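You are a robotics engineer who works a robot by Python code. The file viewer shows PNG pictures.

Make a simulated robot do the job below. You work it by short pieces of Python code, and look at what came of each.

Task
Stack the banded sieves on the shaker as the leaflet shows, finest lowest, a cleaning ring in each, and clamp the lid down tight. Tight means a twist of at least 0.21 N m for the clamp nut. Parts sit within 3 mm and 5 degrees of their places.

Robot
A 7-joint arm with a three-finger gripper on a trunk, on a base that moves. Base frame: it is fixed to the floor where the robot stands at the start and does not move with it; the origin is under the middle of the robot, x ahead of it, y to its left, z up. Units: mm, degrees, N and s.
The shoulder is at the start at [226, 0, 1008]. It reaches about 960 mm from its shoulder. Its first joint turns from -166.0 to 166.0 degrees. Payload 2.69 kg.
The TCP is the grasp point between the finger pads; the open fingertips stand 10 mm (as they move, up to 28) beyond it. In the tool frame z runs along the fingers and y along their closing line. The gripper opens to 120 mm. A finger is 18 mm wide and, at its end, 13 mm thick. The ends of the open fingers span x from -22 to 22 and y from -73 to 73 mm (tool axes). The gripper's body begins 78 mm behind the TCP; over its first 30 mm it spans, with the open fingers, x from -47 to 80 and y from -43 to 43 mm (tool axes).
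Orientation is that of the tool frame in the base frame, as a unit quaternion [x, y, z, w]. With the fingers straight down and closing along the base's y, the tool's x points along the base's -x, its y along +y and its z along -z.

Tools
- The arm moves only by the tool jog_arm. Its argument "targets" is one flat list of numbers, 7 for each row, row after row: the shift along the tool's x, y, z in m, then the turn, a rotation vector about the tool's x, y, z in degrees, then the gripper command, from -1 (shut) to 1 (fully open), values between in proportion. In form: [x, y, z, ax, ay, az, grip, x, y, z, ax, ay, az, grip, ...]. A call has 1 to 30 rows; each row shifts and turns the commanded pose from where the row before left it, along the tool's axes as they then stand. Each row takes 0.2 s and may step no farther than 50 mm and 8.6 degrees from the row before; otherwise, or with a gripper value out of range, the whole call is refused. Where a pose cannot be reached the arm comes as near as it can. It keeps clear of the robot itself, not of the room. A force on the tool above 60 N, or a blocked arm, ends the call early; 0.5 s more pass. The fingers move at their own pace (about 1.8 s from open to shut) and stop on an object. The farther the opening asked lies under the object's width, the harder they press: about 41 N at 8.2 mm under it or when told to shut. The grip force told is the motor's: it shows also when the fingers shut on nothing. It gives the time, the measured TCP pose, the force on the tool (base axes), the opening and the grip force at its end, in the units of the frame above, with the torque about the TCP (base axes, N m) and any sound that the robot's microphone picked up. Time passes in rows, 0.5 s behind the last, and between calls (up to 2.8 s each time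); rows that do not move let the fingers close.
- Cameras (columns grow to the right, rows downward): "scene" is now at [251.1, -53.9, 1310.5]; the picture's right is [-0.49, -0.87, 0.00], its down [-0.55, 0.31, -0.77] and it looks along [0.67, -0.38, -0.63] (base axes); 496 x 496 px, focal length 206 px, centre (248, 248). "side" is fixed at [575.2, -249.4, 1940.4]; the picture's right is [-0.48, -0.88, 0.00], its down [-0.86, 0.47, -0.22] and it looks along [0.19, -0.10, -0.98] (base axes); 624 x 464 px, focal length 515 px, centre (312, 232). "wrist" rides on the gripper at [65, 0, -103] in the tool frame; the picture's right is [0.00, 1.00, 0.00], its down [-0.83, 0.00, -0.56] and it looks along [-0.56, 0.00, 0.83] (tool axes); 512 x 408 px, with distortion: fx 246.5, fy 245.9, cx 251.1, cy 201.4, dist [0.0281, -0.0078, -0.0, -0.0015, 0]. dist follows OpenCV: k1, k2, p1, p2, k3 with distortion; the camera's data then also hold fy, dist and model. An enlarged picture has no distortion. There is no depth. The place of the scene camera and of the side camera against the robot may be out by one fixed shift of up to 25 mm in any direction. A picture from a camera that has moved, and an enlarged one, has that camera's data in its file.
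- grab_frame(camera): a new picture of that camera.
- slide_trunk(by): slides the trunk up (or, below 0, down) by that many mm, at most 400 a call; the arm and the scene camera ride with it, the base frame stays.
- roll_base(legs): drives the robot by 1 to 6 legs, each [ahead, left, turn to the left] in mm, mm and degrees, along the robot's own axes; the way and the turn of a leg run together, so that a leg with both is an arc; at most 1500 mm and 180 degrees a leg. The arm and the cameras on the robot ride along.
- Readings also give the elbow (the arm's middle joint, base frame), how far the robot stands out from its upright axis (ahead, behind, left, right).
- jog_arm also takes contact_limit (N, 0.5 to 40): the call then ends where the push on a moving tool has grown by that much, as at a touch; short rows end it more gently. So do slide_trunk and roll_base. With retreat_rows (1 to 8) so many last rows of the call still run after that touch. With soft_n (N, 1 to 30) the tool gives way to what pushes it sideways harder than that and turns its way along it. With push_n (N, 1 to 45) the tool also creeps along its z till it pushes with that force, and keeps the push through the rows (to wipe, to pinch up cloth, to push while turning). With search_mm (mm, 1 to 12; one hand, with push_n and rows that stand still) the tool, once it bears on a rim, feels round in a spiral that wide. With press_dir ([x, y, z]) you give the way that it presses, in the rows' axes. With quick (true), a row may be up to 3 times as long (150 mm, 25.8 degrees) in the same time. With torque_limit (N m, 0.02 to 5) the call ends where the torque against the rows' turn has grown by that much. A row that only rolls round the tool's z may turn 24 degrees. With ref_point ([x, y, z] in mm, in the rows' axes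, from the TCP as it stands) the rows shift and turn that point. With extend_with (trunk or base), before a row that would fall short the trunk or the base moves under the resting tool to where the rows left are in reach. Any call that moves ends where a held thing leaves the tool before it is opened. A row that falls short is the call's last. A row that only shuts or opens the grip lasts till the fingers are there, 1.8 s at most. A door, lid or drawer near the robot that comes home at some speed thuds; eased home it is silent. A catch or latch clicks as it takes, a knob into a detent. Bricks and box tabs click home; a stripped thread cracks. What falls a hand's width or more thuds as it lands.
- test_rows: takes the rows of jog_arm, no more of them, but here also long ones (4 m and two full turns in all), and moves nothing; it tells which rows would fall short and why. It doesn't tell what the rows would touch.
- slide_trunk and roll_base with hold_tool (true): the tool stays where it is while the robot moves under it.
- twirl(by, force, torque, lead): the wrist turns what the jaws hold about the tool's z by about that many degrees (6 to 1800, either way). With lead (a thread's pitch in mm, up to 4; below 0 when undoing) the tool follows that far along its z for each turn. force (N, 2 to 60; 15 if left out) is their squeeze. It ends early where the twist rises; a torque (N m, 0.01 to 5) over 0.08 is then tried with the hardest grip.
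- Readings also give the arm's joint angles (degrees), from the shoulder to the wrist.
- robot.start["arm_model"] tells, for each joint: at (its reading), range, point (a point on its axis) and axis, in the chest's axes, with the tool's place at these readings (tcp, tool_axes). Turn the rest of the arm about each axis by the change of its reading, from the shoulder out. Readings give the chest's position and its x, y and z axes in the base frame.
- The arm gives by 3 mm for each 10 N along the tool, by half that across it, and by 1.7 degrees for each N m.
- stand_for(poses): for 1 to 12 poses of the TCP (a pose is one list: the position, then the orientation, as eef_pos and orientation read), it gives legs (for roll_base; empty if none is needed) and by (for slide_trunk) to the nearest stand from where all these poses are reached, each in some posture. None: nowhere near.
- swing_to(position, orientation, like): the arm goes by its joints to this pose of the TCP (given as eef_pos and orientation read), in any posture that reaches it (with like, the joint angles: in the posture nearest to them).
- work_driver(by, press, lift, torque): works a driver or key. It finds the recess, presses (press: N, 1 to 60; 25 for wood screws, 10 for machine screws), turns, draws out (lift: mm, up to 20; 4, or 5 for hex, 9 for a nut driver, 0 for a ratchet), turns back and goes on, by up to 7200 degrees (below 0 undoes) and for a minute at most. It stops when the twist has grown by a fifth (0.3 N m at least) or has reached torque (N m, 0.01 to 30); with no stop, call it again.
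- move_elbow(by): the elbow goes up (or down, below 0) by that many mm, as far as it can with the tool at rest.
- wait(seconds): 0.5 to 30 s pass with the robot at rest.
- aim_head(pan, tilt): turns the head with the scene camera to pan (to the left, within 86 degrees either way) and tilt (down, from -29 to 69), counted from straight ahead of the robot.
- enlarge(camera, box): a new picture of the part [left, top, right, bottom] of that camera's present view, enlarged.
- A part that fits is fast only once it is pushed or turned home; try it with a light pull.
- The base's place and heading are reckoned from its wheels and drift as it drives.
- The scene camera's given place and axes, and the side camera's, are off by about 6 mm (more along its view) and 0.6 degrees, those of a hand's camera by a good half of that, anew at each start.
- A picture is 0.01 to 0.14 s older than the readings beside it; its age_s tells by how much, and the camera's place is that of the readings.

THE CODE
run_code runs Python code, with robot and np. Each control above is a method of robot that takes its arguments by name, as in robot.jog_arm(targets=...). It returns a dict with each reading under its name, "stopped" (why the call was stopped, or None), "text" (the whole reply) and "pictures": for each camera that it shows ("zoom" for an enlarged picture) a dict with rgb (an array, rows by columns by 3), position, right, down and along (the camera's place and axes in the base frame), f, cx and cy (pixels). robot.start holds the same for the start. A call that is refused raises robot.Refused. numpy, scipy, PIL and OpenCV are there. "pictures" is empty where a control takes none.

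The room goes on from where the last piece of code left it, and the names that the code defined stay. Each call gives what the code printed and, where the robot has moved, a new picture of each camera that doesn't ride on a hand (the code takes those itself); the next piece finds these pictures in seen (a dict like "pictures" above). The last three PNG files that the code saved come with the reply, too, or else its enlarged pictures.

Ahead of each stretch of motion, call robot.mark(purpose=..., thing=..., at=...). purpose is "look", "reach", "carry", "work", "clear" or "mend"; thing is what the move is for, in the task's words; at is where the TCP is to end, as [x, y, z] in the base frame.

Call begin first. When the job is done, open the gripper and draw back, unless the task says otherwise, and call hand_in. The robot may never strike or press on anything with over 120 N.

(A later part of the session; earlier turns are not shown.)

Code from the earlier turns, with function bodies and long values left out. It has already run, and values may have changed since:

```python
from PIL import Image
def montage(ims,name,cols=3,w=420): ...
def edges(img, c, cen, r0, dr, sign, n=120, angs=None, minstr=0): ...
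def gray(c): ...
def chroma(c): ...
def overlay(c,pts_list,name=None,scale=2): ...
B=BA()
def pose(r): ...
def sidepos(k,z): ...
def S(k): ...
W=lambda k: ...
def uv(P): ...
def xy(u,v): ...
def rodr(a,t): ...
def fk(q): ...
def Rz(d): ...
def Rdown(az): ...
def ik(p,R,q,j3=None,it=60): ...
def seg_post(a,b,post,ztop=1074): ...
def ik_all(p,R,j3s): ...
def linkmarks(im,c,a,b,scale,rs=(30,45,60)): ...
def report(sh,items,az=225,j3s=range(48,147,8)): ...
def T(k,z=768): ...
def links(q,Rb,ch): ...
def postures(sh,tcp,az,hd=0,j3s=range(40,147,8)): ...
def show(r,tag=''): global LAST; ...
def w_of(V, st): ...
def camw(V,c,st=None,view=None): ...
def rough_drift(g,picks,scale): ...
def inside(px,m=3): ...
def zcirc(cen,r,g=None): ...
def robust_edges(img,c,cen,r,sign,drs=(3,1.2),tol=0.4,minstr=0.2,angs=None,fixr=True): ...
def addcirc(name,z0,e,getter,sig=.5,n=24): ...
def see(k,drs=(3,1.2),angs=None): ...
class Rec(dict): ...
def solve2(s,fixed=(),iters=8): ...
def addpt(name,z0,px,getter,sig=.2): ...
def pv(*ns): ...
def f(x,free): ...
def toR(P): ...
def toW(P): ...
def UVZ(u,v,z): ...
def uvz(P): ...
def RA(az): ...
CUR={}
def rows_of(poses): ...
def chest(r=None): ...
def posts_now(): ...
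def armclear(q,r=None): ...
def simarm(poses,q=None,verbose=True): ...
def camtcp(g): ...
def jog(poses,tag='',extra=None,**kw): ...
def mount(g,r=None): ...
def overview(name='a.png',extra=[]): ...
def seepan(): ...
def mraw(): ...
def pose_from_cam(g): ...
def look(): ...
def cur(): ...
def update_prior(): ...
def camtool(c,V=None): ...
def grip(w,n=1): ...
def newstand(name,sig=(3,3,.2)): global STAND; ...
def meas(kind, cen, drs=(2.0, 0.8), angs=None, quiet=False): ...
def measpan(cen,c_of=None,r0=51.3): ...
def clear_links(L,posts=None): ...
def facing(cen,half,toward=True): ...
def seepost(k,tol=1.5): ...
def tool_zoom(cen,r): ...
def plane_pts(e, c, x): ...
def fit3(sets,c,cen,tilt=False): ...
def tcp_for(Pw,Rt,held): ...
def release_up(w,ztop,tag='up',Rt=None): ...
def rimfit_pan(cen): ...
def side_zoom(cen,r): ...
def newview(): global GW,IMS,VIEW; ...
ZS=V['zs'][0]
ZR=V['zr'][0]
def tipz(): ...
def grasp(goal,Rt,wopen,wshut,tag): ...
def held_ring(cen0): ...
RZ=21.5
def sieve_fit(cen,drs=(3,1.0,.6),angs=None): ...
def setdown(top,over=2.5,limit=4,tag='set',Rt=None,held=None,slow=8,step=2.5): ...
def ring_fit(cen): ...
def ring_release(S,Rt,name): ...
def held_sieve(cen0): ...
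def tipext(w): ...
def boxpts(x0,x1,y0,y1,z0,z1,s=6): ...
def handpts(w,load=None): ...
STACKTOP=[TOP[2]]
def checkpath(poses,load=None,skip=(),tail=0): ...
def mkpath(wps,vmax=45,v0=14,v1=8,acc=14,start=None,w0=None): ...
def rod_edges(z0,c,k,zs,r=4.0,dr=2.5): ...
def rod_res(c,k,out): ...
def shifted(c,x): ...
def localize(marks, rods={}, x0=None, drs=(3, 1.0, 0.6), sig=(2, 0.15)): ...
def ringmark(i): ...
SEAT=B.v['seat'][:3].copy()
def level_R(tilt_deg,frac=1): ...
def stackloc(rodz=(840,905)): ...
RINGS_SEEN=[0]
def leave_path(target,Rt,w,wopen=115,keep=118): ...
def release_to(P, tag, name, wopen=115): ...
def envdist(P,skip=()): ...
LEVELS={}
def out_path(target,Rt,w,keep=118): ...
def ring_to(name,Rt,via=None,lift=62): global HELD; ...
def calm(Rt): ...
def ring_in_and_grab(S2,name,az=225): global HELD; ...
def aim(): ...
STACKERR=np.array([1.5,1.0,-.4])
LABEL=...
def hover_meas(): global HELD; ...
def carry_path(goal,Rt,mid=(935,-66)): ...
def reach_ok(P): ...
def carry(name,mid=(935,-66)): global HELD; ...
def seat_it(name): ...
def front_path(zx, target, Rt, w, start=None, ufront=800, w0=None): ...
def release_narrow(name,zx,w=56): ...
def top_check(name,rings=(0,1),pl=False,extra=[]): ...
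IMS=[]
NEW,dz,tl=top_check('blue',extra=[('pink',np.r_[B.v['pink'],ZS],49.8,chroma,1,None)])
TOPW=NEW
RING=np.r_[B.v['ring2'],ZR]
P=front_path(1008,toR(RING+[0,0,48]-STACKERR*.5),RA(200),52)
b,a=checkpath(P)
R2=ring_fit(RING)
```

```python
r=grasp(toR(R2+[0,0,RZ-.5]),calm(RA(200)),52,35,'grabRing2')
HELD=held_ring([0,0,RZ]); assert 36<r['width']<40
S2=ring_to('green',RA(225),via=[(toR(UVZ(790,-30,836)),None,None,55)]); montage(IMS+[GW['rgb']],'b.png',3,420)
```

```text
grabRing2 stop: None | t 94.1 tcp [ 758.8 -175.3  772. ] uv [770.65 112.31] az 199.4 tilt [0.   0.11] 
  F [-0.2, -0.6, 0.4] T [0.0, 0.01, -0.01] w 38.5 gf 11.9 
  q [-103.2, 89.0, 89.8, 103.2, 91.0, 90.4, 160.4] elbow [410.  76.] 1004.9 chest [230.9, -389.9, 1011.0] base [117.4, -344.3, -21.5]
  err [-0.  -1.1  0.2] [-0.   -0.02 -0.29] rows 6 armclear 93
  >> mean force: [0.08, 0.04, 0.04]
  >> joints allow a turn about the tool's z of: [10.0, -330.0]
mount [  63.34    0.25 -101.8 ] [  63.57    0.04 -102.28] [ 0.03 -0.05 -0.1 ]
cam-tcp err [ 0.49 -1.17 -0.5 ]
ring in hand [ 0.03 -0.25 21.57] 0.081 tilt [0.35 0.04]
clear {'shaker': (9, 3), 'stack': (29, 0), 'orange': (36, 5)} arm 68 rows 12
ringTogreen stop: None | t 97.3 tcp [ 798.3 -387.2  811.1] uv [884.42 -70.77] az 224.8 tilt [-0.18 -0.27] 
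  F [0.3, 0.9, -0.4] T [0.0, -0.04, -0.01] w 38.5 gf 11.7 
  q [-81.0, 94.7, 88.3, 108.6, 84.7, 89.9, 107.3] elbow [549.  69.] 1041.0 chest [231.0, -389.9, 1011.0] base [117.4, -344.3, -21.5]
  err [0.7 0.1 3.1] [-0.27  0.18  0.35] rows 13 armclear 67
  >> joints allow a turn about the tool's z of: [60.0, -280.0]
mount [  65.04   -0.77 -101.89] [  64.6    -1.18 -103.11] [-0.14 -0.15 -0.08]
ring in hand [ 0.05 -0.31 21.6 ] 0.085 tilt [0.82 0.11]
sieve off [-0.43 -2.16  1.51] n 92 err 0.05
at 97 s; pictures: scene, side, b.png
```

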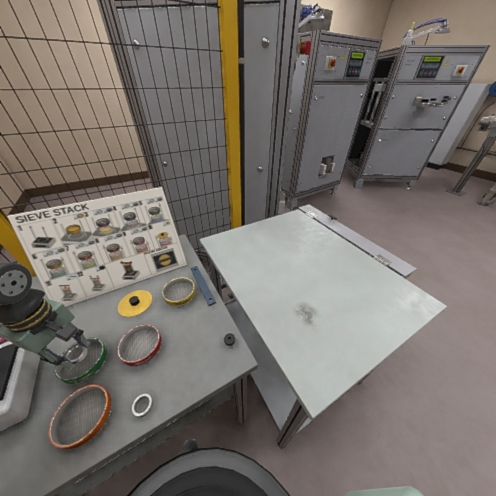

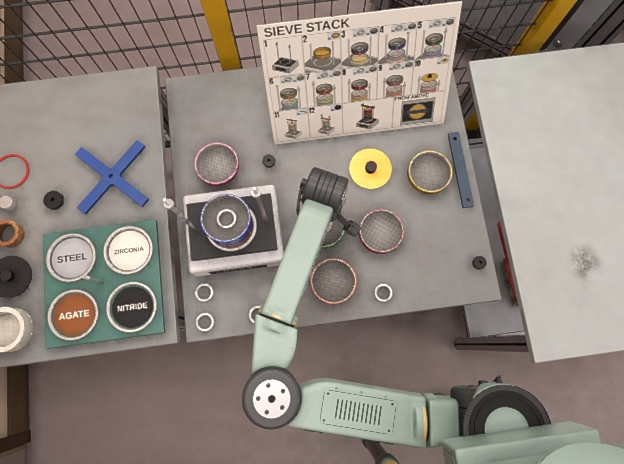

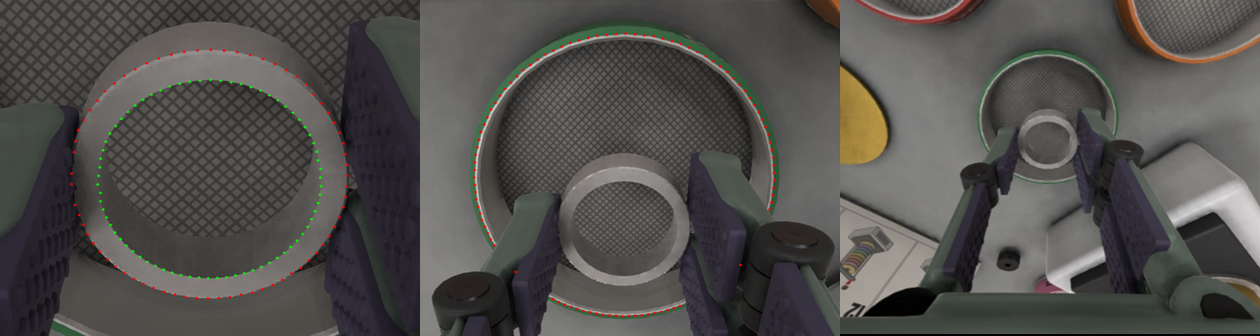

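```python
ring_in_and_grab(S2,'green')
STACKTOP[0]=TOPW[2]
goal=tcp_for(aim()+[0,0,11]-STACKERR,RA(225),HELD); P=carry_path(goal,RA(225),(925,-70)); _=checkpath(P,'sieve'); print(reach_ok(P))
```

```text
ringDown stop: stopped in row 10: the force on the tool changed by as much as was asked; the commanded pose now lies on the row's line, as far along as the tool got | t 99.8 tcp [ 797.3 -388.3  776.9] uv [883.89 -72.16] az 224.8 tilt [-0.18 -0.27] 
  F [0.8, -0.4, 0.9] T [0.02, -0.01, 0.01] w 38.0 gf 11.6 
  q [-80.9, 92.6, 91.5, 108.8, 87.7, 87.5, 107.1] elbow [552.  68.] 1027.5 chest [230.9, -389.9, 1011.0] base [117.4, -344.3, -21.5]
  err [0.1 1.  1.8] [-0.04  0.08  0.16] rows 10 armclear 67
  >> joints allow a turn about the tool's z of: [60.0, -280.0]
  >> stopped in row 10: the force on the tool changed by as much as was asked; the commanded pose now lies on the row's line, as far along as the tool got
mount [  61.52    1.07 -104.21] [  62.58    0.28 -103.06] [-0.08 -0.06 -0.05]
held - target [1.96 2.48 1.05]
ring in hand [-0.04 -0.31 21.45] 0.115 tilt [ 0.59 -0.19]
sieve off [1.7  2.11 0.29] n 87 err 0.053
ring - sieve [  0.35   0.41 -11.09]
release stop: None | t 102.0 tcp [ 797.2 -388.2  801.7] uv [883.76 -72.1 ] az 224.3 tilt [ 0.07 -0.34] 
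  F [0.0, 1.6, -0.2] T [-0.01, 0.02, -0.02] w 120.1 gf 0.1 
  q [-81.1, 94.3, 89.3, 108.9, 85.6, 89.0, 107.6] elbow [549.  68.] 1039.7 chest [230.9, -389.9, 1011.0] base [117.4, -344.3, -21.5]
mount [  62.45    1.47 -102.44] [  63.36    0.63 -103.08] [ 0.08 -0.02 -0.  ]
sieve off [-0.98  0.26 -0.48] n 120 err 0.051
ring - sieve [  0.32   0.45 -10.98]
grabgreen stop: None | t 104.1 tcp [ 797.2 -387.6  765.8] uv [883.54 -71.54] az 224.3 tilt [ 0.07 -0.34] 
  F [0.2, 0.4, -0.9] T [-0.09, -0.02, -0.01] w 101.2 gf 16.1 
  q [-80.9, 91.9, 93.0, 109.2, 89.1, 86.3, 107.2] elbow [550.  70.] 1021.1 chest [230.9, -389.9, 1011.0] base [117.4, -344.3, -21.5]
  err [-0.8 -0.3  0.5] [-0.22 -0.   -0.11] rows 7 armclear 69
  >> mean force: [0.23, -0.09, 0.12]
  >> joints allow a turn about the tool's z of: [60.0, -280.0]
mount [  65.14   -1.29 -101.42] [  64.61   -0.75 -102.77] [ 0.02 -0.08  0.09]
cam-tcp err [-1.45 -2.12 -0.52]
sieve in hand [-0.56  0.15 -2.64] 0.098 120 tilt [ 0.15 -0.39]
ring in hand [-0.98  0.43  8.38] 0.092 tilt [ 0.02 -0.27]
ring - sieve in hand [-0.42  0.28 11.02]
clear {'post': (15, 14), 'shaker': (34, 1), 'stack': (7, 23), 'orange': (25, 0), 'red': (31, 1)} arm 70 rows 24
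True
at 104 s; pictures: scene, side, a.png
```

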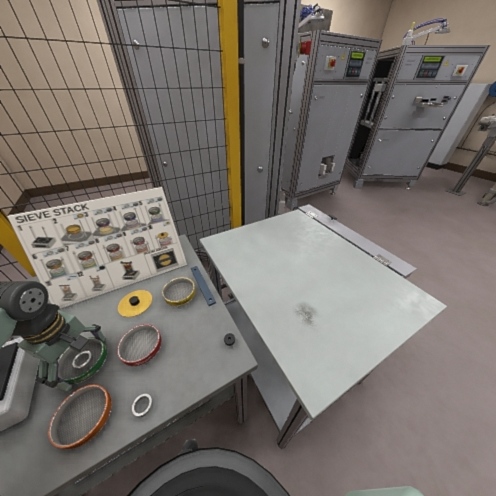

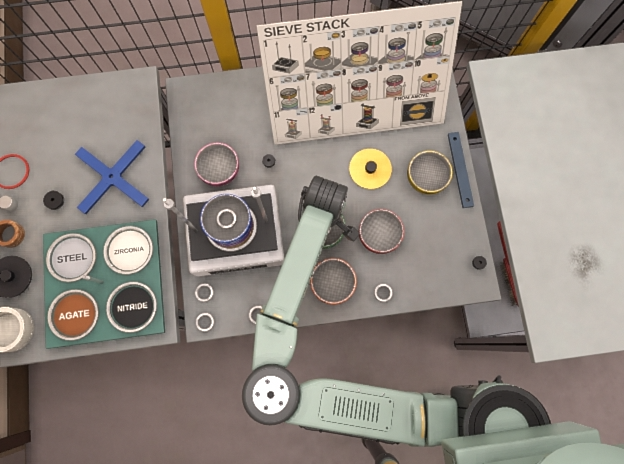

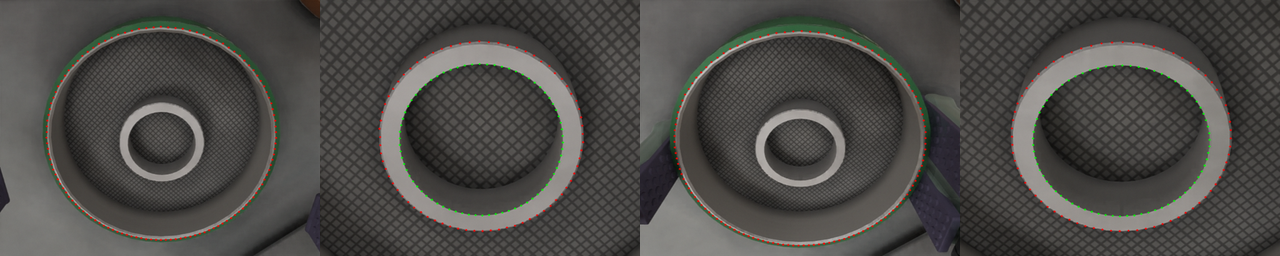

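```python
def held_sieve(cen0):
    z0,ct=tool_zoom(cen0,53); cen=np.array(cen0,float); rs=49.85
    for dr in (2.5,1.0,.6):
        e,st=edges(chroma(z0),ct,cen,rs,dr,1); e=e[st>0.3*np.percentile(st,70)]
        x,er=fit3([(e,rs)],ct,cen,True); cen=x[:3]
    CUR['tilt']=np.degrees(x[3:]); print('sieve in hand',cen,round(er,3),len(e),'tilt',CUR['tilt']); IMS.append(overlay(z0,[e],scale=1)); return cen
def seat_it(name):
    T_=aim(); r=setdown(T_,over=3,limit=5,Rt=level_R(CUR['tilt']-[.1,0],.5),tag='seat'+name,slow=6)
    d=hover_meas(); assert abs(d[2])<1.5 and np.hypot(*d[:2])<1.5, 'not seated'
    return d
d=carry('green',(925,-70)); montage(IMS+[GW['rgb']],'a.png',4,320)
```

```text
clear {'post': (15, 14), 'shaker': (34, 1), 'stack': (7, 23), 'orange': (25, 0), 'red': (31, 1)} arm 70 rows 24
carrygreen stop: None | t 109.3 tcp [ 884.5 -202.8  931.3] uv [897.75 132.35] az 224.3 tilt [-0.16  0.2 ] 
  F [-0.2, -0.2, -0.9] T [0.02, 0.0, -0.03] w 101.2 gf 15.6 
  q [-80.5, 103.6, 84.0, 72.1, 78.8, 99.9, 142.0] elbow [548.  59.] 1096.4 chest [230.9, -390.5, 1010.7] base [117.4, -344.3, -21.5]
  err [0.5 1.6 0.8] [ 0.2   0.16 -0.23] rows 25 armclear 82
  >> joints allow a turn about the tool's z of: [30.0, -210.0]
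mount [  64.66   -0.67 -101.93] [  64.11   -0.12 -102.08] [-0.07 -0.11  0.15]
sieve in hand [-0.55  0.   -2.47] 0.039 120 tilt [ 0.16 -0.31]
ring in hand [-1.15  0.33  8.48] 0.086 tilt [ 0.03 -0.38]
ring - sieve in hand [-0.6   0.32 10.96]
view error [ 1.8   1.17 -0.08 -0.01  0.03 -0.16] {'seat': (80, -0.05), 'ring0': (60, 0.01), 'pink': (46, -0.0), 'pR': (16, 0.02, 7.8), 'pL': (16, -0.05, 7.73)}
held - target [ 0.37  0.25 11.3 ]
at 109 s; pictures: scene, side, a.png
```

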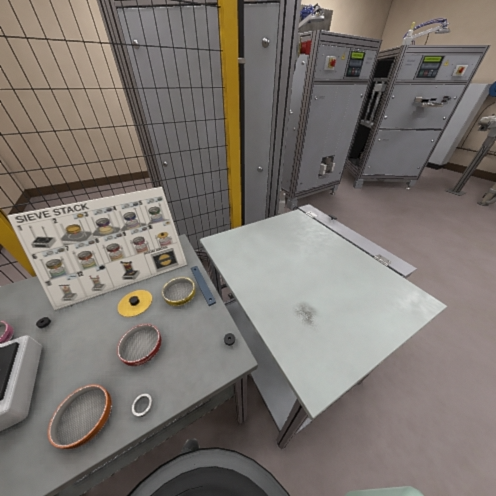

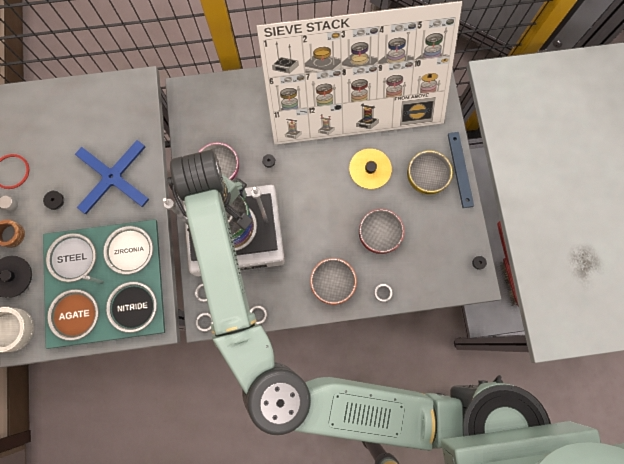

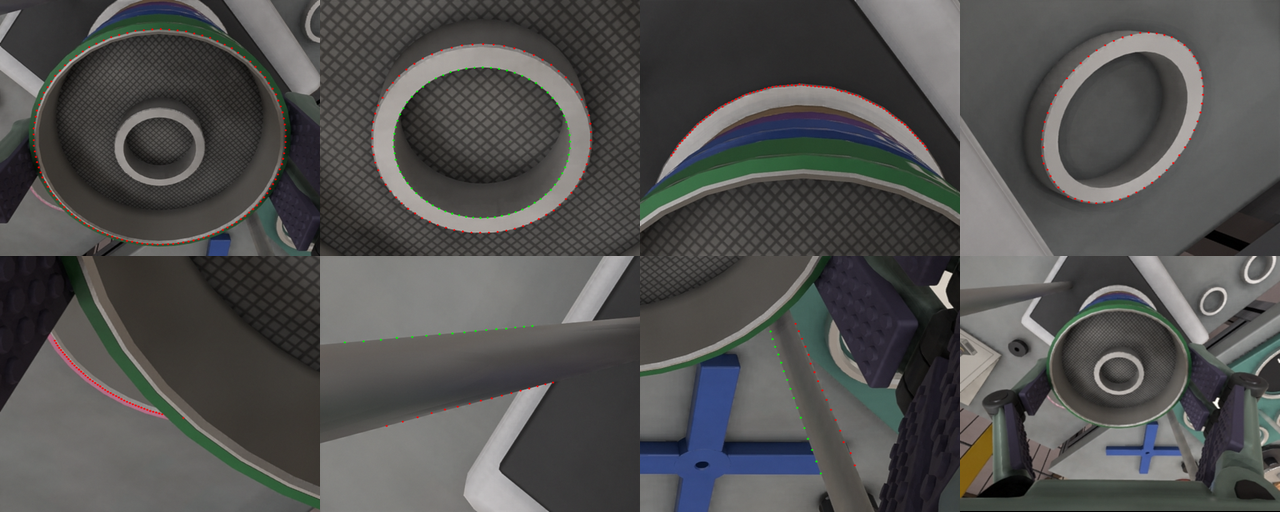

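```python
d=seat_it('green'); release_narrow('green',1010)
PINKM=('pink',np.r_[B.v['pink'],ZS],49.8,chroma,1,None)
NEW,dz,tl=top_check('green',extra=[PINKM]); montage(IMS+[GW['rgb']],'a.png',4,320)
```

```text
seatgreen stop: stopped in row 6: the force on the tool changed by as much as was asked; the commanded pose now lies on the row's line, as far along as the tool got | t 111.2 tcp [ 884.9 -204.8  920.1] uv [898.85 130.63] az 224.4 tilt [ 0.18 -0.31] 
  F [0.0, 0.6, 0.2] T [-0.05, -0.02, 0.03] w 101.2 gf 16.2 
  q [-81.0, 102.7, 84.3, 73.2, 79.2, 98.7, 141.6] elbow [549.  60.] 1091.4 chest [230.8, -390.5, 1010.7] base [117.4, -344.3, -21.5]
  err [-0.6 -1.6  3.8] [-0.24 -0.24  0.09] rows 6 armclear 74
  >> joints allow a turn about the tool's z of: [30.0, -230.0]
  >> stopped in row 6: the force on the tool changed by as much as was asked; the commanded pose now lies on the row's line, as far along as the tool got
mount [  63.66    0.52 -103.15] [  63.16    0.16 -102.73] [ 0.03 -0.09 -0.03]
held - target [-0.57 -1.25  1.44]
sieve in hand [-0.57 -0.02 -2.5 ] 0.04 120 tilt [ 0.08 -0.33]
ring in hand [-1.18  0.33  8.47] 0.08 tilt [ 0.04 -0.35]
ring - sieve in hand [-0.61  0.35 10.97]
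view error [ 0.73  0.92 -1.23  0.05  0.02 -0.11] {'seat': (80, -0.05), 'ring0': (60, 0.01), 'pink': (56, 0.0), 'pR': (18, -0.0, 7.8), 'pL': (21, -0.04, 7.8)}
held - target [ 0.21 -0.38  0.23]
up stop: None | t 113.1 tcp [ 885.2 -204.9 1011.1] uv [899.16 130.65] az 224.5 tilt [-0.02  0.11] 
  F [-0.1, -0.7, -0.8] T [0.0, 0.0, 0.02] w 55.5 gf 0.0 
  q [-77.4, 109.6, 80.9, 64.2, 75.8, 106.3, 144.7] elbow [565.  41.] 1136.3 chest [230.9, -390.5, 1010.7] base [117.4, -344.3, -21.5]
mount [  63.98   -1.21 -102.13] [  63.33   -0.58 -102.7 ] [ 0.07 -0.15  0.04]
view error [ 0.42  1.38  0.54 -0.12 -0.12 -0.1 ] {'seat': (80, -0.04), 'ring0': (60, 0.0), 'ring1': (55, 0.05), 'pink': (32, -0.15), 'pR': (16, 0.04, 7.85)}
green top - seat [ -0.01  -0.24 101.24] expected z 101.0 tilt [0.1  0.06] n 107 | ring - seat [ 0.51  0.26 90.36]
at 113 s; pictures: scene, side, a.png
```

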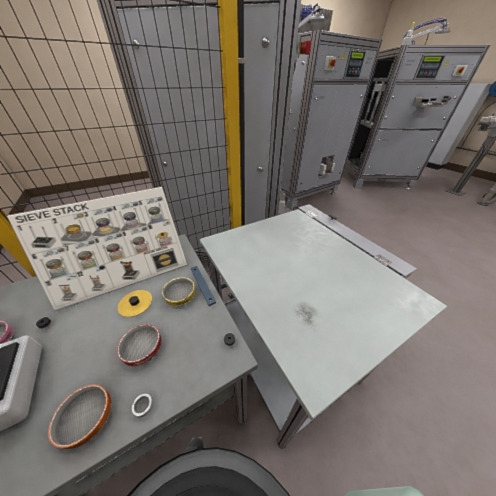

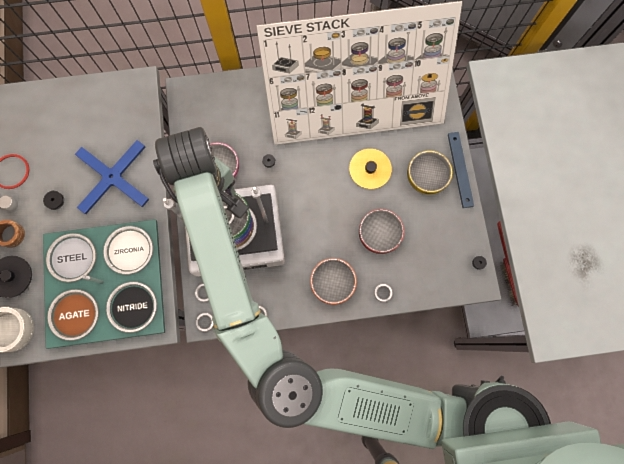

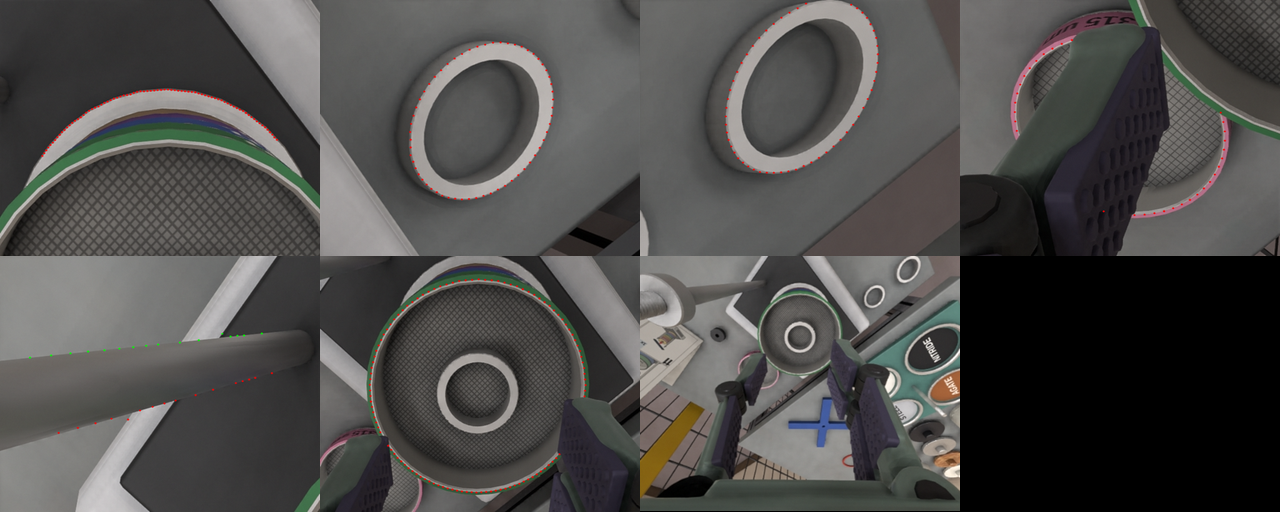

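```python
TOPW=NEW; STACKTOP[0]=TOPW[2]
RING=np.r_[B.v['ring3'],ZR]
P=front_path(1010,toR(RING+[0,0,48]-STACKERR*.8),RA(225),54); b,a=checkpath(P); assert reach_ok(P) and b['post'][0]>15 and b['shaker'][0]>8
robot.mark(purpose='reach',thing='cleaning ring',at=toR(RING+[0,0,RZ]).round(1).tolist())
r=jog(P,'overRing3'); look(); R2=ring_fit(RING); print('ring off',R2-RING); assert np.linalg.norm(R2-RING)<5
r=grasp(toR(R2+[0,0,RZ-.5]),calm(RA(225)),54,35,'grabRing3')
HELD=held_ring([0,0,RZ]); assert 36<r['width']<40
S2=ring_to('yellow',RA(225),via=[(toR(UVZ(780,-40,836)),None,None,55)]); montage(IMS+[GW['rgb']],'b.png',3,420)
```

```text
clear {'post': (25, 1)} arm 141 rows 13
overRing3 stop: None | t 116.1 tcp [ 689.8 -159.8  797.8] uv [700.73 101.69] az 224.5 tilt [-0.14  0.09] 
  F [-0.2, -0.6, -0.1] T [0.0, 0.0, -0.01] w 54.3 gf 0.1 
  q [-114.5, 92.5, 88.5, 113.4, 87.0, 90.5, 136.2] elbow [341.  63.] 1030.1 chest [230.0, -389.6, 1012.6] base [117.4, -344.3, -21.5]
  err [-1.9 -0.7  0.2] [ 0.09  0.14 -0.  ] rows 13 armclear 157
  >> joints allow a turn about the tool's z of: [30.0, -310.0]
mount [  64.      0.27 -101.6 ] [  63.41   -0.94 -101.24] [-0.06 -0.17  0.07]
ring off [-0.9  -2.44  0.89]
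grabRing3 stop: None | t 118.5 tcp [ 692.9 -160.   771.2] uv [703.69 102.63] az 224.6 tilt [-0.22 -0.05] 
  F [-0.1, 0.5, -0.3] T [-0.03, 0.02, -0.02] w 38.7 gf 11.5 
  q [-114.0, 90.8, 91.4, 113.0, 89.7, 88.6, 136.1] elbow [346.  64.] 1016.1 chest [230.0, -389.6, 1012.6] base [117.4, -344.3, -21.5]
  err [ 0.9  0.8 -0. ] [-0.07  0.12  0.07] rows 6 armclear 155
  >> mean force: [-0.16, 0.05, 0.03]
  >> joints allow a turn about the tool's z of: [30.0, -300.0]
mount [  63.97    0.15 -102.45] [  62.96   -1.38 -102.2 ] [ 0.03 -0.09 -0.01]
cam-tcp err [ 0.74  0.66 -0.03]
ring in hand [-0.61  0.48 20.34] 0.076 tilt [0.58 0.15]
clear {'orange': (36, 5), 'red': (36, 12)} arm 104 rows 18
ringToyellow stop: None | t 122.8 tcp [ 784.2 -675.1  808. ] uv [ 975.86 -344.12] az 224.7 tilt [ 0.36 -0.04] 
  F [1.0, 0.4, 0.3] T [0.0, 0.04, -0.01] w 38.7 gf 11.9 
  q [-42.5, 98.2, 92.6, 98.2, 82.4, 86.2, 79.7] elbow [746. -71.] 1062.4 chest [230.0, -389.6, 1012.6] base [117.4, -344.3, -21.5]
  err [-2.5  0.2  1.2] [-0.04 -0.36  0.24] rows 19 armclear 105
  >> joints allow a turn about the tool's z of: [90.0, -260.0]
mount [  61.87   -2.05 -103.13] [  63.2    -2.11 -102.52] [-0.01 -0.15 -0.14]
ring in hand [-0.65  0.44 20.31] 0.084 tilt [0.83 0.13]
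sieve off [ 3.   -1.    1.82] n 90 err 0.043
at 123 s; pictures: scene, side, b.png
```

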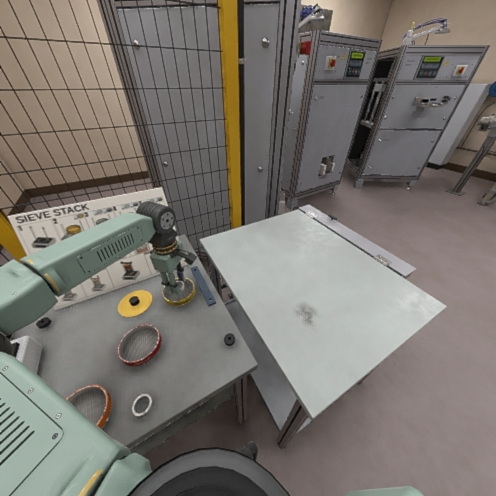

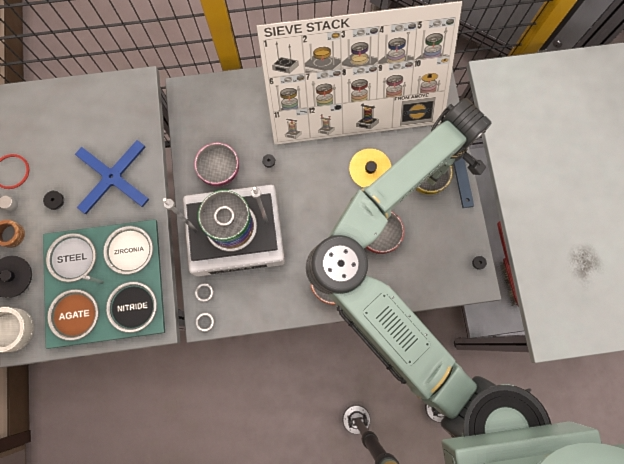

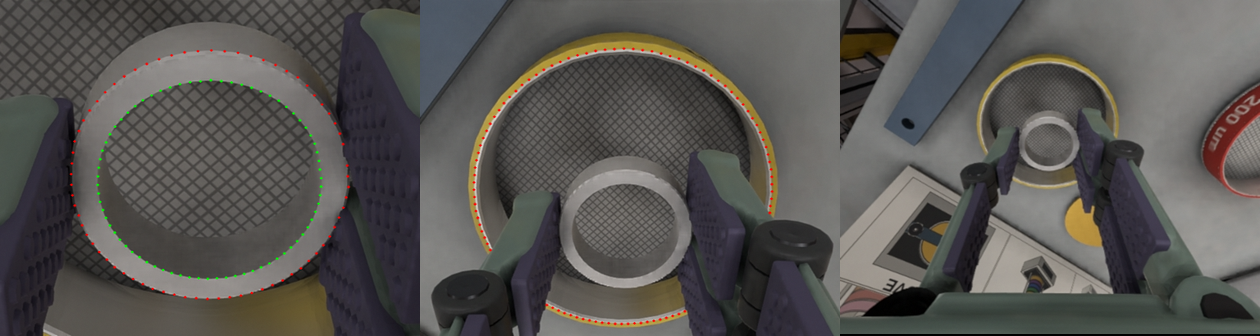

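```python
ring_in_and_grab(S2,'yellow')
Image.fromarray(IMS[0]).resize((1024,816)).save('b.png')
STACKTOP[0]=TOPW[2]
goal=tcp_for(aim()+[0,0,11]-STACKERR,RA(225),HELD); P=carry_path(goal,RA(225),(945,-66)); _=checkpath(P,'sieve'); print(reach_ok(P))
```

```text
ringDown stop: stopped in row 10: the force on the tool changed by as much as was asked; the commanded pose now lies on the row's line, as far along as the tool got | t 125.3 tcp [ 788.5 -674.7  776.1] uv [ 979.72 -342.19] az 224.7 tilt [ 0.36 -0.04] 
  F [-0.3, -0.3, 0.2] T [0.01, 0.01, 0.02] w 38.7 gf 12.0 
  q [-42.2, 96.0, 95.2, 97.8, 84.9, 84.0, 79.9] elbow [748. -70.] 1046.4 chest [230.0, -389.6, 1012.5] base [117.4, -344.3, -21.5]
  err [-1.1  1.6  2. ] [-0.02 -0.17  0.16] rows 10 armclear 102
  >> joints allow a turn about the tool's z of: [90.0, -260.0]
  >> stopped in row 10: the force on the tool changed by as much as was asked; the commanded pose now lies on the row's line, as far along as the tool got
mount [  63.48   -0.48 -102.95] [  63.97   -1.1  -101.26] [ 0.14 -0.28 -0.02]
held - target [-1.04  1.18 -0.23]
ring in hand [-0.93  0.42 20.76] 0.124 tilt [ 0.14 -0.12]
sieve off [-2.09  0.99 -1.61] n 86 err 0.049
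ring - sieve [  1.32   0.28 -11.07]
release stop: None | t 127.4 tcp [ 789.6 -673.7  800.1] uv [ 980.39 -340.86] az 224.4 tilt [ 0.27 -0.18] 
  F [-0.4, -0.7, -0.5] T [0.01, -0.01, -0.01] w 120.0 gf 0.1 
  q [-42.5, 97.8, 93.2, 97.9, 82.9, 85.7, 80.4] elbow [745. -66.] 1057.7 chest [230.0, -389.6, 1012.6] base [117.4, -344.3, -21.5]
mount [  64.27   -0.04 -102.2 ] [  62.6    -0.78 -100.12] [ 0.08 -0.18 -0.08]
sieve off [ 1.1   0.43 -1.35] n 120 err 0.049
ring - sieve [  1.17   0.3  -10.84]
grabyellow stop: None | t 129.7 tcp [ 789.3 -675.3  762. ] uv [ 980.69 -342.46] az 224.4 tilt [ 0.25 -0.07] 
  F [0.6, -0.7, 0.9] T [0.03, -0.02, -0.02] w 101.2 gf 15.7 
  q [-42.1, 95.2, 96.3, 97.9, 85.9, 83.0, 80.1] elbow [748. -68.] 1038.9 chest [230.0, -389.6, 1012.6] base [117.4, -344.3, -21.5]
  err [ 0.2 -1.1 -0.8] [ 0.   -0.15 -0.02] rows 7 armclear 101
  >> mean force: [0.22, -0.18, 0.01]
  >> joints allow a turn about the tool's z of: [90.0, -260.0]
mount [  63.03    0.41 -105.02] [  62.27   -1.35 -101.83] [ 0.05 -0.11 -0.1 ]
cam-tcp err [ 0.71 -0.64  1.66]
sieve in hand [ 0.27 -0.01 -3.26] 0.046 120 tilt [-0.14 -0.04]
ring in hand [-0.9  -0.22  7.77] 0.111 tilt [-0.1  -0.16]
ring - sieve in hand [-1.17 -0.21 11.03]
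clear {'post': (14, 17), 'stack': (6, 25)} arm 100 rows 26
True
at 130 s; pictures: scene, side, a.png, b.png
```

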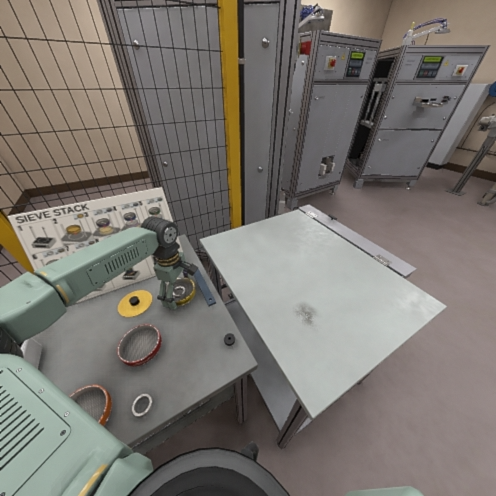

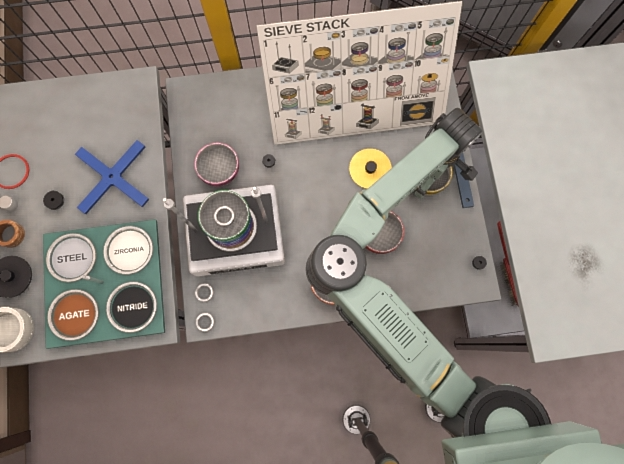

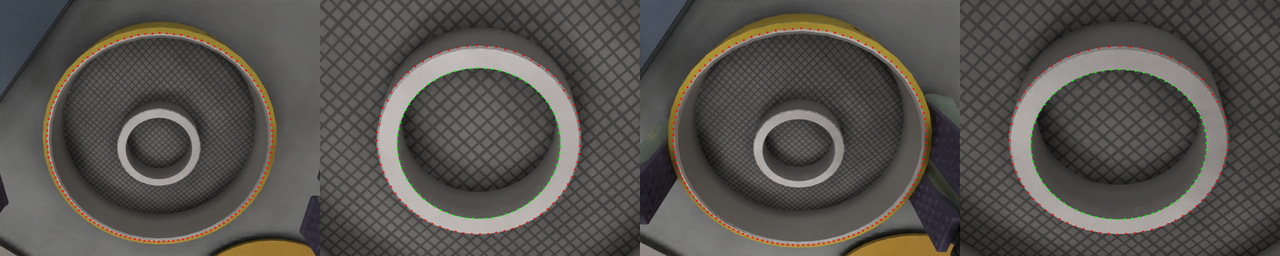

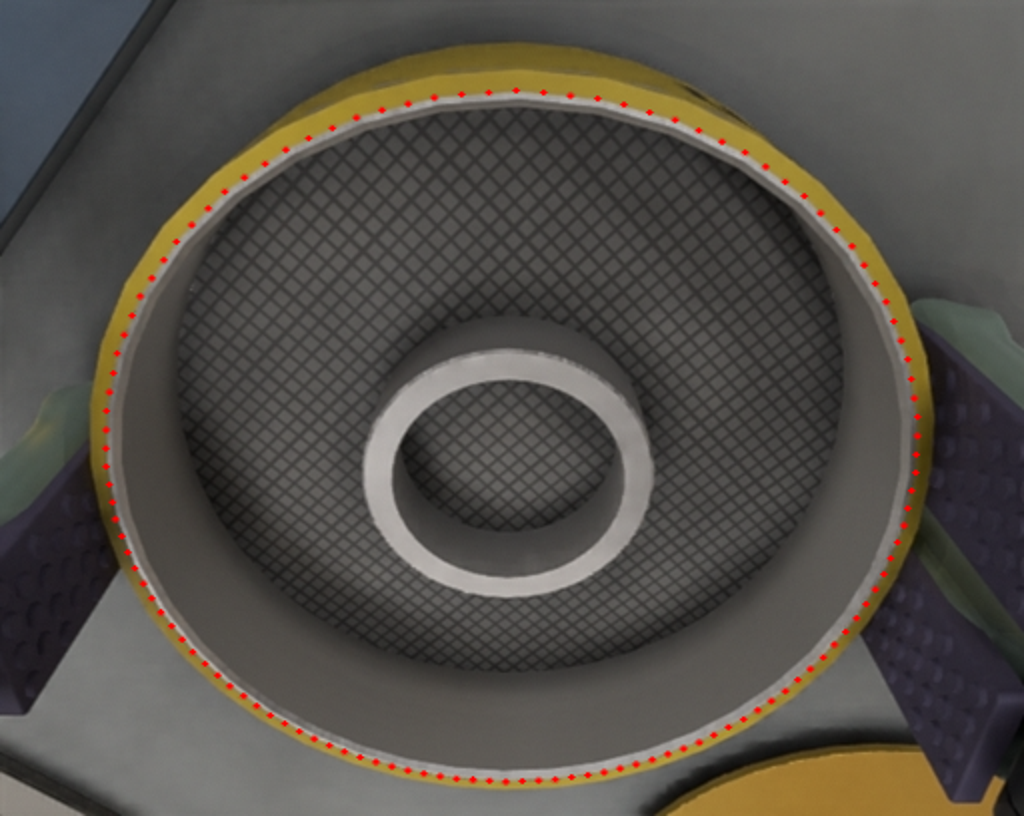

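```python
def stackloc(rodz):
    return localize([('seat',SEAT,56.0,gray,-1,facing(SEAT,48))]+[ringmark(i) for i in RINGS_SEEN],rods={'pR':np.arange(rodz[0],rodz[1],3),'pL':np.arange(rodz[0]+10,rodz[1]+10,3)},sig=(1.2,.1),x0=[1.3,.8,0,0,0,0])
RINGS_SEEN=[0,1]
d=carry('yellow',(945,-66)); montage(IMS+[GW['rgb']],'a.png',4,320)
```

```text
clear {'post': (14, 17), 'stack': (6, 25)} arm 100 rows 26
carryyellow stop: None | t 135.3 tcp [ 884.4 -202.4  956.2] uv [897.51 132.69] az 224.7 tilt [-0.02  0.11] 
  F [0.1, 0.2, -1.1] T [-0.03, -0.04, 0.02] w 101.2 gf 15.3 
  q [-80.0, 105.0, 82.4, 70.4, 78.2, 101.9, 142.3] elbow [552.  57.] 1107.8 chest [230.1, -389.6, 1012.2] base [117.4, -344.3, -21.5]
  err [-0.3  1.5  1.3] [0.11 0.02 0.24] rows 27 armclear 101
  >> joints allow a turn about the tool's z of: [30.0, -190.0]
mount [  63.75    0.37 -100.13] [  62.39   -0.43 -100.28] [-0.15 -0.12  0.01]
sieve in hand [ 0.22 -0.01 -3.19] 0.039 120 tilt [-0.15 -0.1 ]
ring in hand [-0.92 -0.28  7.68] 0.113 tilt [-0.25 -0.04]
ring - sieve in hand [-1.14 -0.27 10.87]
view error [ 0.39  0.23  0.75  0.14  0.02 -0.06] {'seat': (80, -0.09), 'ring0': (60, -0.05), 'ring1': (47, 0.05), 'pR': (23, 0.02, 7.8), 'pL': (17, -0.06, 7.8)}
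held - target [-1.41  0.86 11.01]
at 135 s; pictures: scene, side, a.png
```

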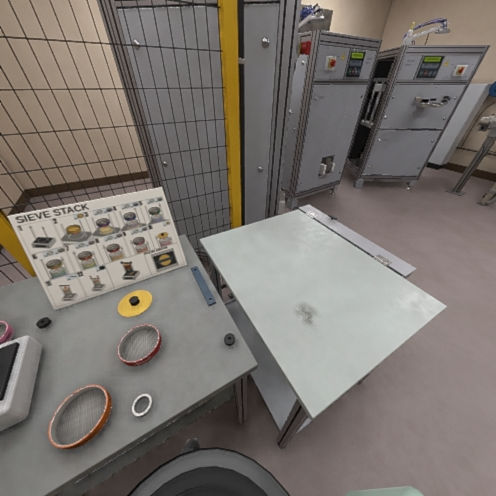

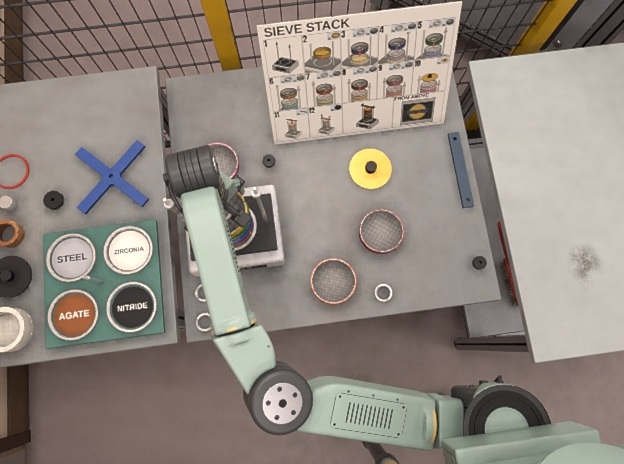

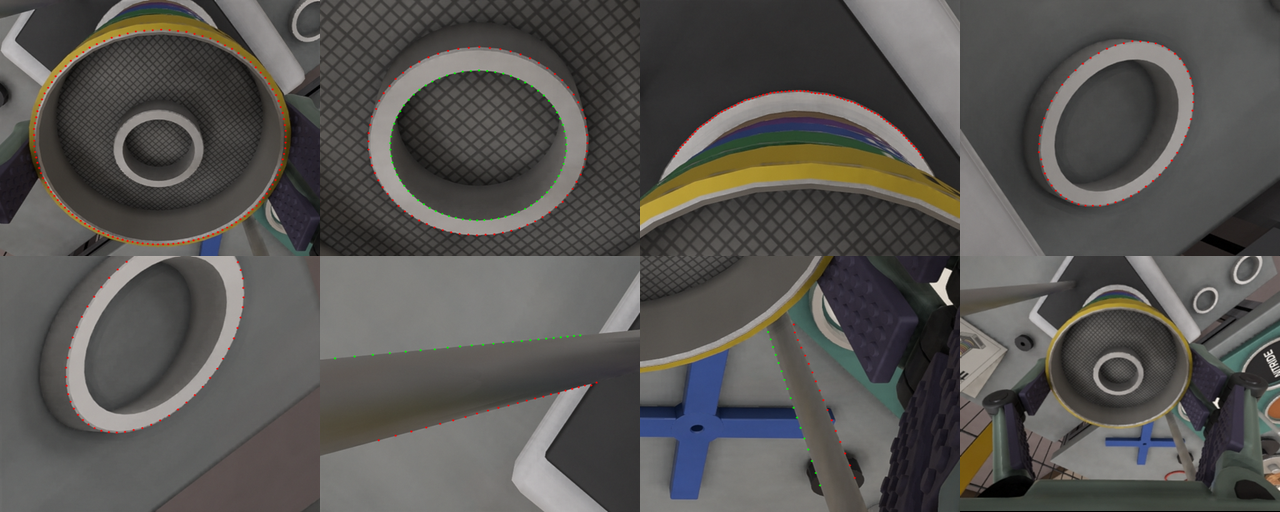

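```python
d=seat_it('yellow'); release_narrow('yellow',1028)
NEW,dz,tl=top_check('yellow',extra=[]); montage(IMS+[GW['rgb']],'a.png',4,320)
STACKTOP[0]=NEW[2]+25
for i in (0,1):
    RING=np.r_[B.v['ring%d'%i],ZR]
    for az in (240,255,270,285,300,315,325,335):
        P=handpts(50)@Rdown(az-21.3).T+RING+[0,0,21.5]; dd=envdist(P)
        print(i,az,{k:round(v) for k,v in dd.items() if v<35})
```

```text
seatyellow stop: stopped in row 6: the force on the tool changed by as much as was asked; the commanded pose now lies on the row's line, as far along as the tool got | t 137.1 tcp [ 884.9 -204.4  944.4] uv [898.7 131. ] az 224.8 tilt [0. 0.] 
  F [0.1, -1.3, 1.2] T [-0.03, -0.07, -0.01] w 101.2 gf 15.5 
  q [-80.2, 104.1, 82.9, 71.3, 78.7, 101.0, 141.8] elbow [549.  56.] 1101.3 chest [230.0, -389.6, 1012.2] base [117.4, -344.3, -21.5]
  err [-1.3 -1.5  3.8] [-0.07  0.14  0.13] rows 6 armclear 92
  >> joints allow a turn about the tool's z of: [30.0, -210.0]
  >> stopped in row 6: the force on the tool changed by as much as was asked; the commanded pose now lies on the row's line, as far along as the tool got
mount [  64.28    1.17 -101.  ] [  63.41   -0.42 -100.89] [-0.12 -0.13 -0.12]
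held - target [-2.04 -1.14 -0.68]
sieve in hand [ 0.26 -0.03 -3.14] 0.039 120 tilt [-0.05 -0.13]
ring in hand [-0.87 -0.27  7.66] 0.087 tilt [-0.11 -0.14]
ring - sieve in hand [-1.13 -0.24 10.79]
view error [ 1.82  0.28  0.46  0.11 -0.04 -0.09] {'seat': (80, -0.05), 'ring0': (60, 0.0), 'ring1': (45, 0.05), 'pR': (22, -0.0, 7.8), 'pL': (21, -0.03, 7.85)}
held - target [-0.16 -0.8  -0.19]
up stop: None | t 139.2 tcp [ 885.3 -205.5 1028.2] uv [899.47 130.12] az 224.8 tilt [ 0.29 -0.29] 
  F [-0.4, 1.2, -0.2] T [0.02, -0.05, 0.04] w 55.6 gf 0.0 
  q [-76.7, 110.5, 79.8, 62.1, 75.7, 107.8, 145.4] elbow [571.  35.] 1141.3 chest [230.1, -389.6, 1012.2] base [117.4, -344.3, -21.5]
mount [  63.53    1.59 -102.68] [  62.74   -0.04 -102.18] [ 0.19 -0.06 -0.05]
view error [ 0.43  0.19 -0.01 -0.21 -0.03 -0.12] {'seat': (80, -0.05), 'ring0': (60, -0.0), 'ring1': (60, 0.05), 'pR': (21, 0.02, 7.9)}
yellow top - seat [ -0.41  -0.56 126.24] expected z 126.0 tilt [0.07 0.06] n 103 | ring - seat [  0.76  -0.37 115.73]
0 240 {'shaker': 0, 'lefttable': 13}
0 255 {'shaker': 0, 'lefttable': 21}
0 270 {'shaker': 0, 'lefttable': 33}
0 285 {'shaker': 0, 'lefttable': 33}
0 300 {'shaker': 0, 'stack': 27, 'lefttable': 23}
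0 315 {'shaker': 4, 'stack': 20, 'lefttable': 15}
0 325 {'shaker': 11, 'stack': 22, 'lefttable': 12}
0 335 {'shaker': 17, 'stack': 21, 'lefttable': 9}
1 240 {'lefttable': 8}
1 255 {'lefttable': 17}
1 270 {'lefttable': 28}
1 285 {'lefttable': 29}
1 300 {'lefttable': 19}
1 315 {'lefttable': 11}
1 325 {'lefttable': 7}
1 335 {'lefttable': 5}
at 139 s; pictures: scene, side, a.png
```

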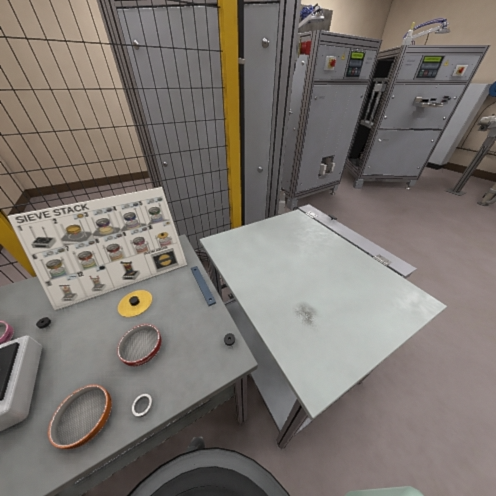

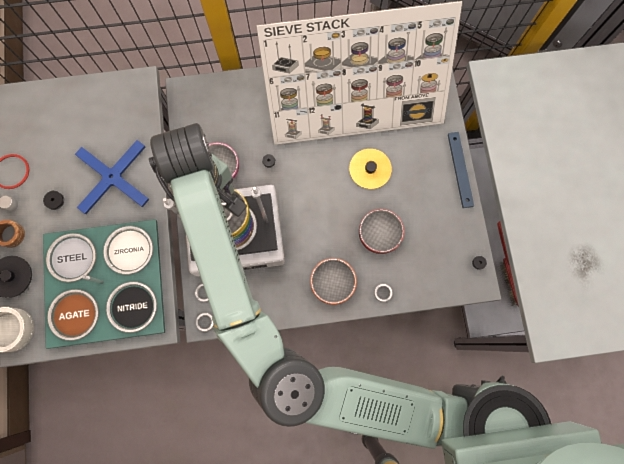

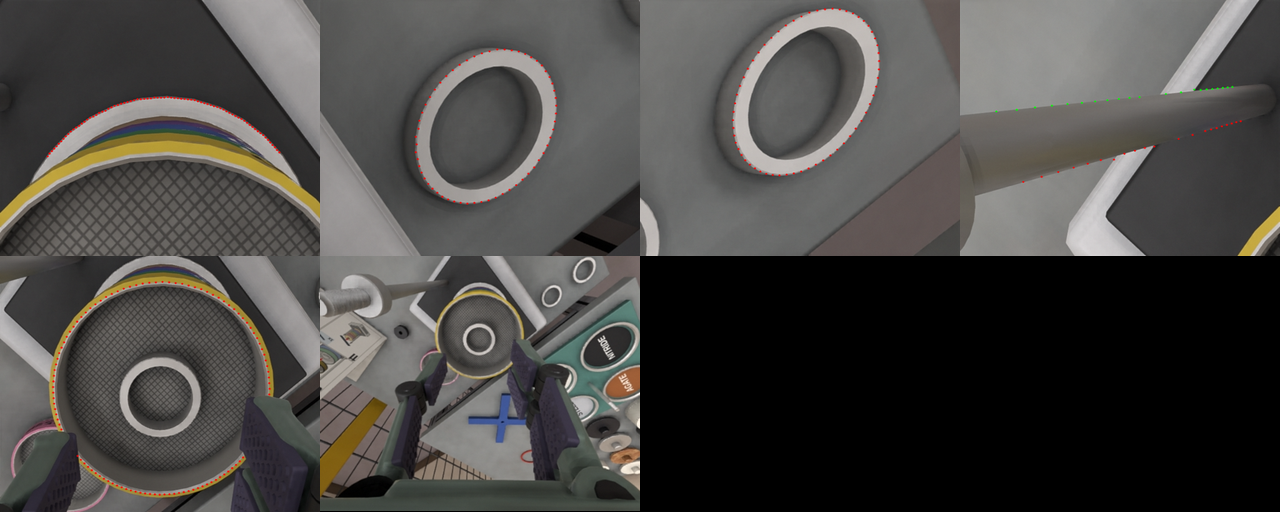

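```python
TOPW=NEW; STACKTOP[0]=TOPW[2]
RING=np.r_[B.v['ring0'],ZR]; p,R=cur(); tg=toR(RING+[0,0,48]-STACKERR*[1,1.5,1])
P=mkpath([(toR(UVZ(815,140,1028)),RA(235),50,(40,40),30),(tg+[0,0,150],RA(292),50,(40,40)),(tg+[0,0,35],RA(325),50,5),(tg,RA(325),50)],v0=12,v1=7,vmax=44,acc=12)
b,a=checkpath(P); print(reach_ok(P)); _=simarm(P)
```

```text
clear {'post': (25, 0), 'shaker': (9, 14), 'stack': (20, 14), 'lefttable': (16, 17)} arm 84 rows 18
True
[ 909.  130. 1028.] [-76. 110.  80.  62.  76. 108. 146.] [ 581.   33. 1144.] 155
[ 895.  132. 1028.] [-79. 110.  79.  65.  75. 108. 144.] [ 566.   38. 1144.] 161
[ 869.  134. 1028.] [-84. 110.  78.  70.  74. 108. 140.] [ 539.   44. 1145.] 172
[ 836.  140. 1026.] [-90. 110.  77.  75.  73. 107. 136.] [ 505.   50. 1145.] 180
[ 817.  149. 1018.] [-93. 110.  77.  78.  73. 106. 132.] [ 486.   52. 1141.] 177
[ 808.  157. 1009.] [-94. 109.  78.  78.  73. 105. 125.] [ 478.   54. 1139.] 171
[ 802.  167. 1000.] [-95. 109.  79.  78.  73. 104. 119.] [ 473.   55. 1136.] 163
[798. 176. 989.] [-96. 109.  80.  78.  73. 103. 113.] [ 469.   56. 1133.] 156
[793. 186. 979.] [-96. 108.  81.  77.  74. 102. 106.] [ 466.   57. 1130.] 149
[789. 195. 968.] [-97. 108.  83.  77.  74. 101. 100.] [ 463.   58. 1126.] 142
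[785. 203. 957.] [-97. 107.  84.  77.  74. 100.  93.] [ 460.   59. 1122.] 136
[782. 210. 942.] [-98. 107.  85.  77.  75.  98.  86.] [ 458.   61. 1117.] 128
[779. 215. 917.] [-98. 105.  87.  78.  76.  96.  79.] [ 454.   64. 1107.] 114
[779. 215. 890.] [-99. 103.  89.  79.  77.  93.  71.] [ 451.   66. 1097.] 101
[779. 215. 864.] [-99. 102.  91.  81.  78.  91.  63.] [ 449.   68. 1086.] 93
[779. 215. 839.] [-99. 100.  93.  81.  79.  89.  55.] [ 448.   70. 1076.] 88
[779. 215. 819.] [-99.  99.  94.  82.  80.  87.  53.] [ 447.   72. 1067.] 84
[779. 215. 806.] [-99.  98.  95.  82.  81.  86.  53.] [ 447.   73. 1060.] 84
[779. 215. 798.] [-99.  98.  96.  82.  82.  86.  53.] [ 447.   73. 1056.] 84
at 139 s; pictures: scene, side
```

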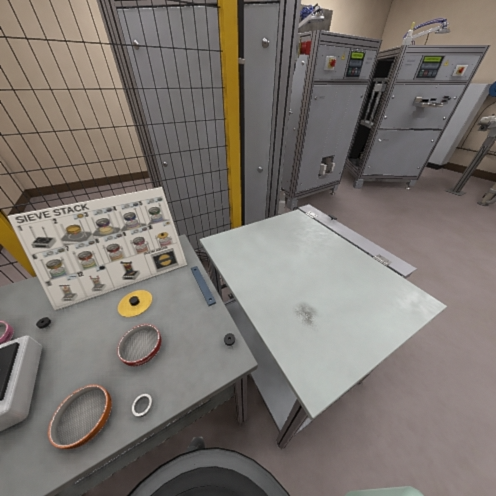

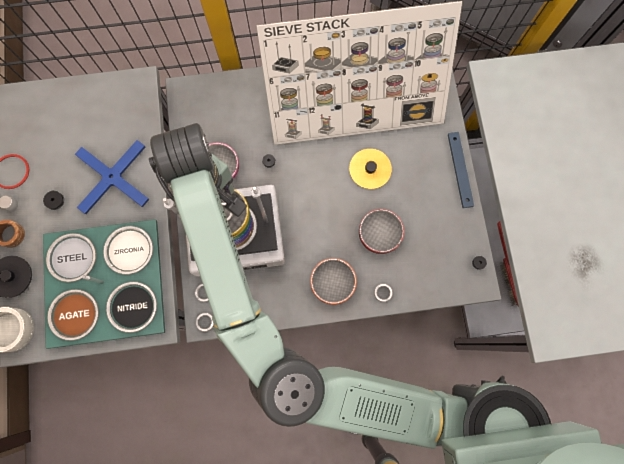

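```python
P=mkpath([(toR(UVZ(815,140,1028)),RA(238),50,(40,40),30),(tg+[0,0,160],RA(298),50,(40,40)),(tg+[0,0,65],RA(325),50,5),(tg,RA(325),50)],v0=12,v1=7,vmax=44,acc=12)
b,a=checkpath(P); assert reach_ok(P) and min(v[0] for v in b.values())>=10
robot.mark(purpose='reach',thing='cleaning ring',at=toR(RING+[0,0,RZ]).round(1).tolist())
r=jog(P,'overRing0'); look(); R2=ring_fit(RING); print('ring off',R2-RING); overview('b.png')
```

```text
clear {'post': (25, 0), 'shaker': (11, 18), 'stack': (21, 15), 'lefttable': (16, 18)} arm 84 rows 19
overRing0 stop: None | t 143.5 tcp [795.1 -75.5 799.5] uv [768.21 218.48] az 324.3 tilt [-0.2   0.11] 
  F [0.8, -0.1, 0.4] T [-0.01, 0.0, -0.04] w 50.3 gf 0.0 
  q [-99.1, 97.5, 95.3, 82.1, 81.9, 86.1, 53.0] elbow [436.  80.] 1054.6 chest [230.0, -389.6, 1012.2] base [117.4, -344.3, -21.5]
  err [-1.1  1.2  1.8] [ 0.11  0.2  -0.16] rows 19 armclear 85
  >> joints allow a turn about the tool's z of: [120.0, -230.0]
mount [  63.82   -0.91 -101.13] [  64.79   -0.9  -101.25] [ 0.1  -0.1  -0.03]
ring off [-1.42 -0.92  0.47]
at 143 s; pictures: scene, side, b.png
```

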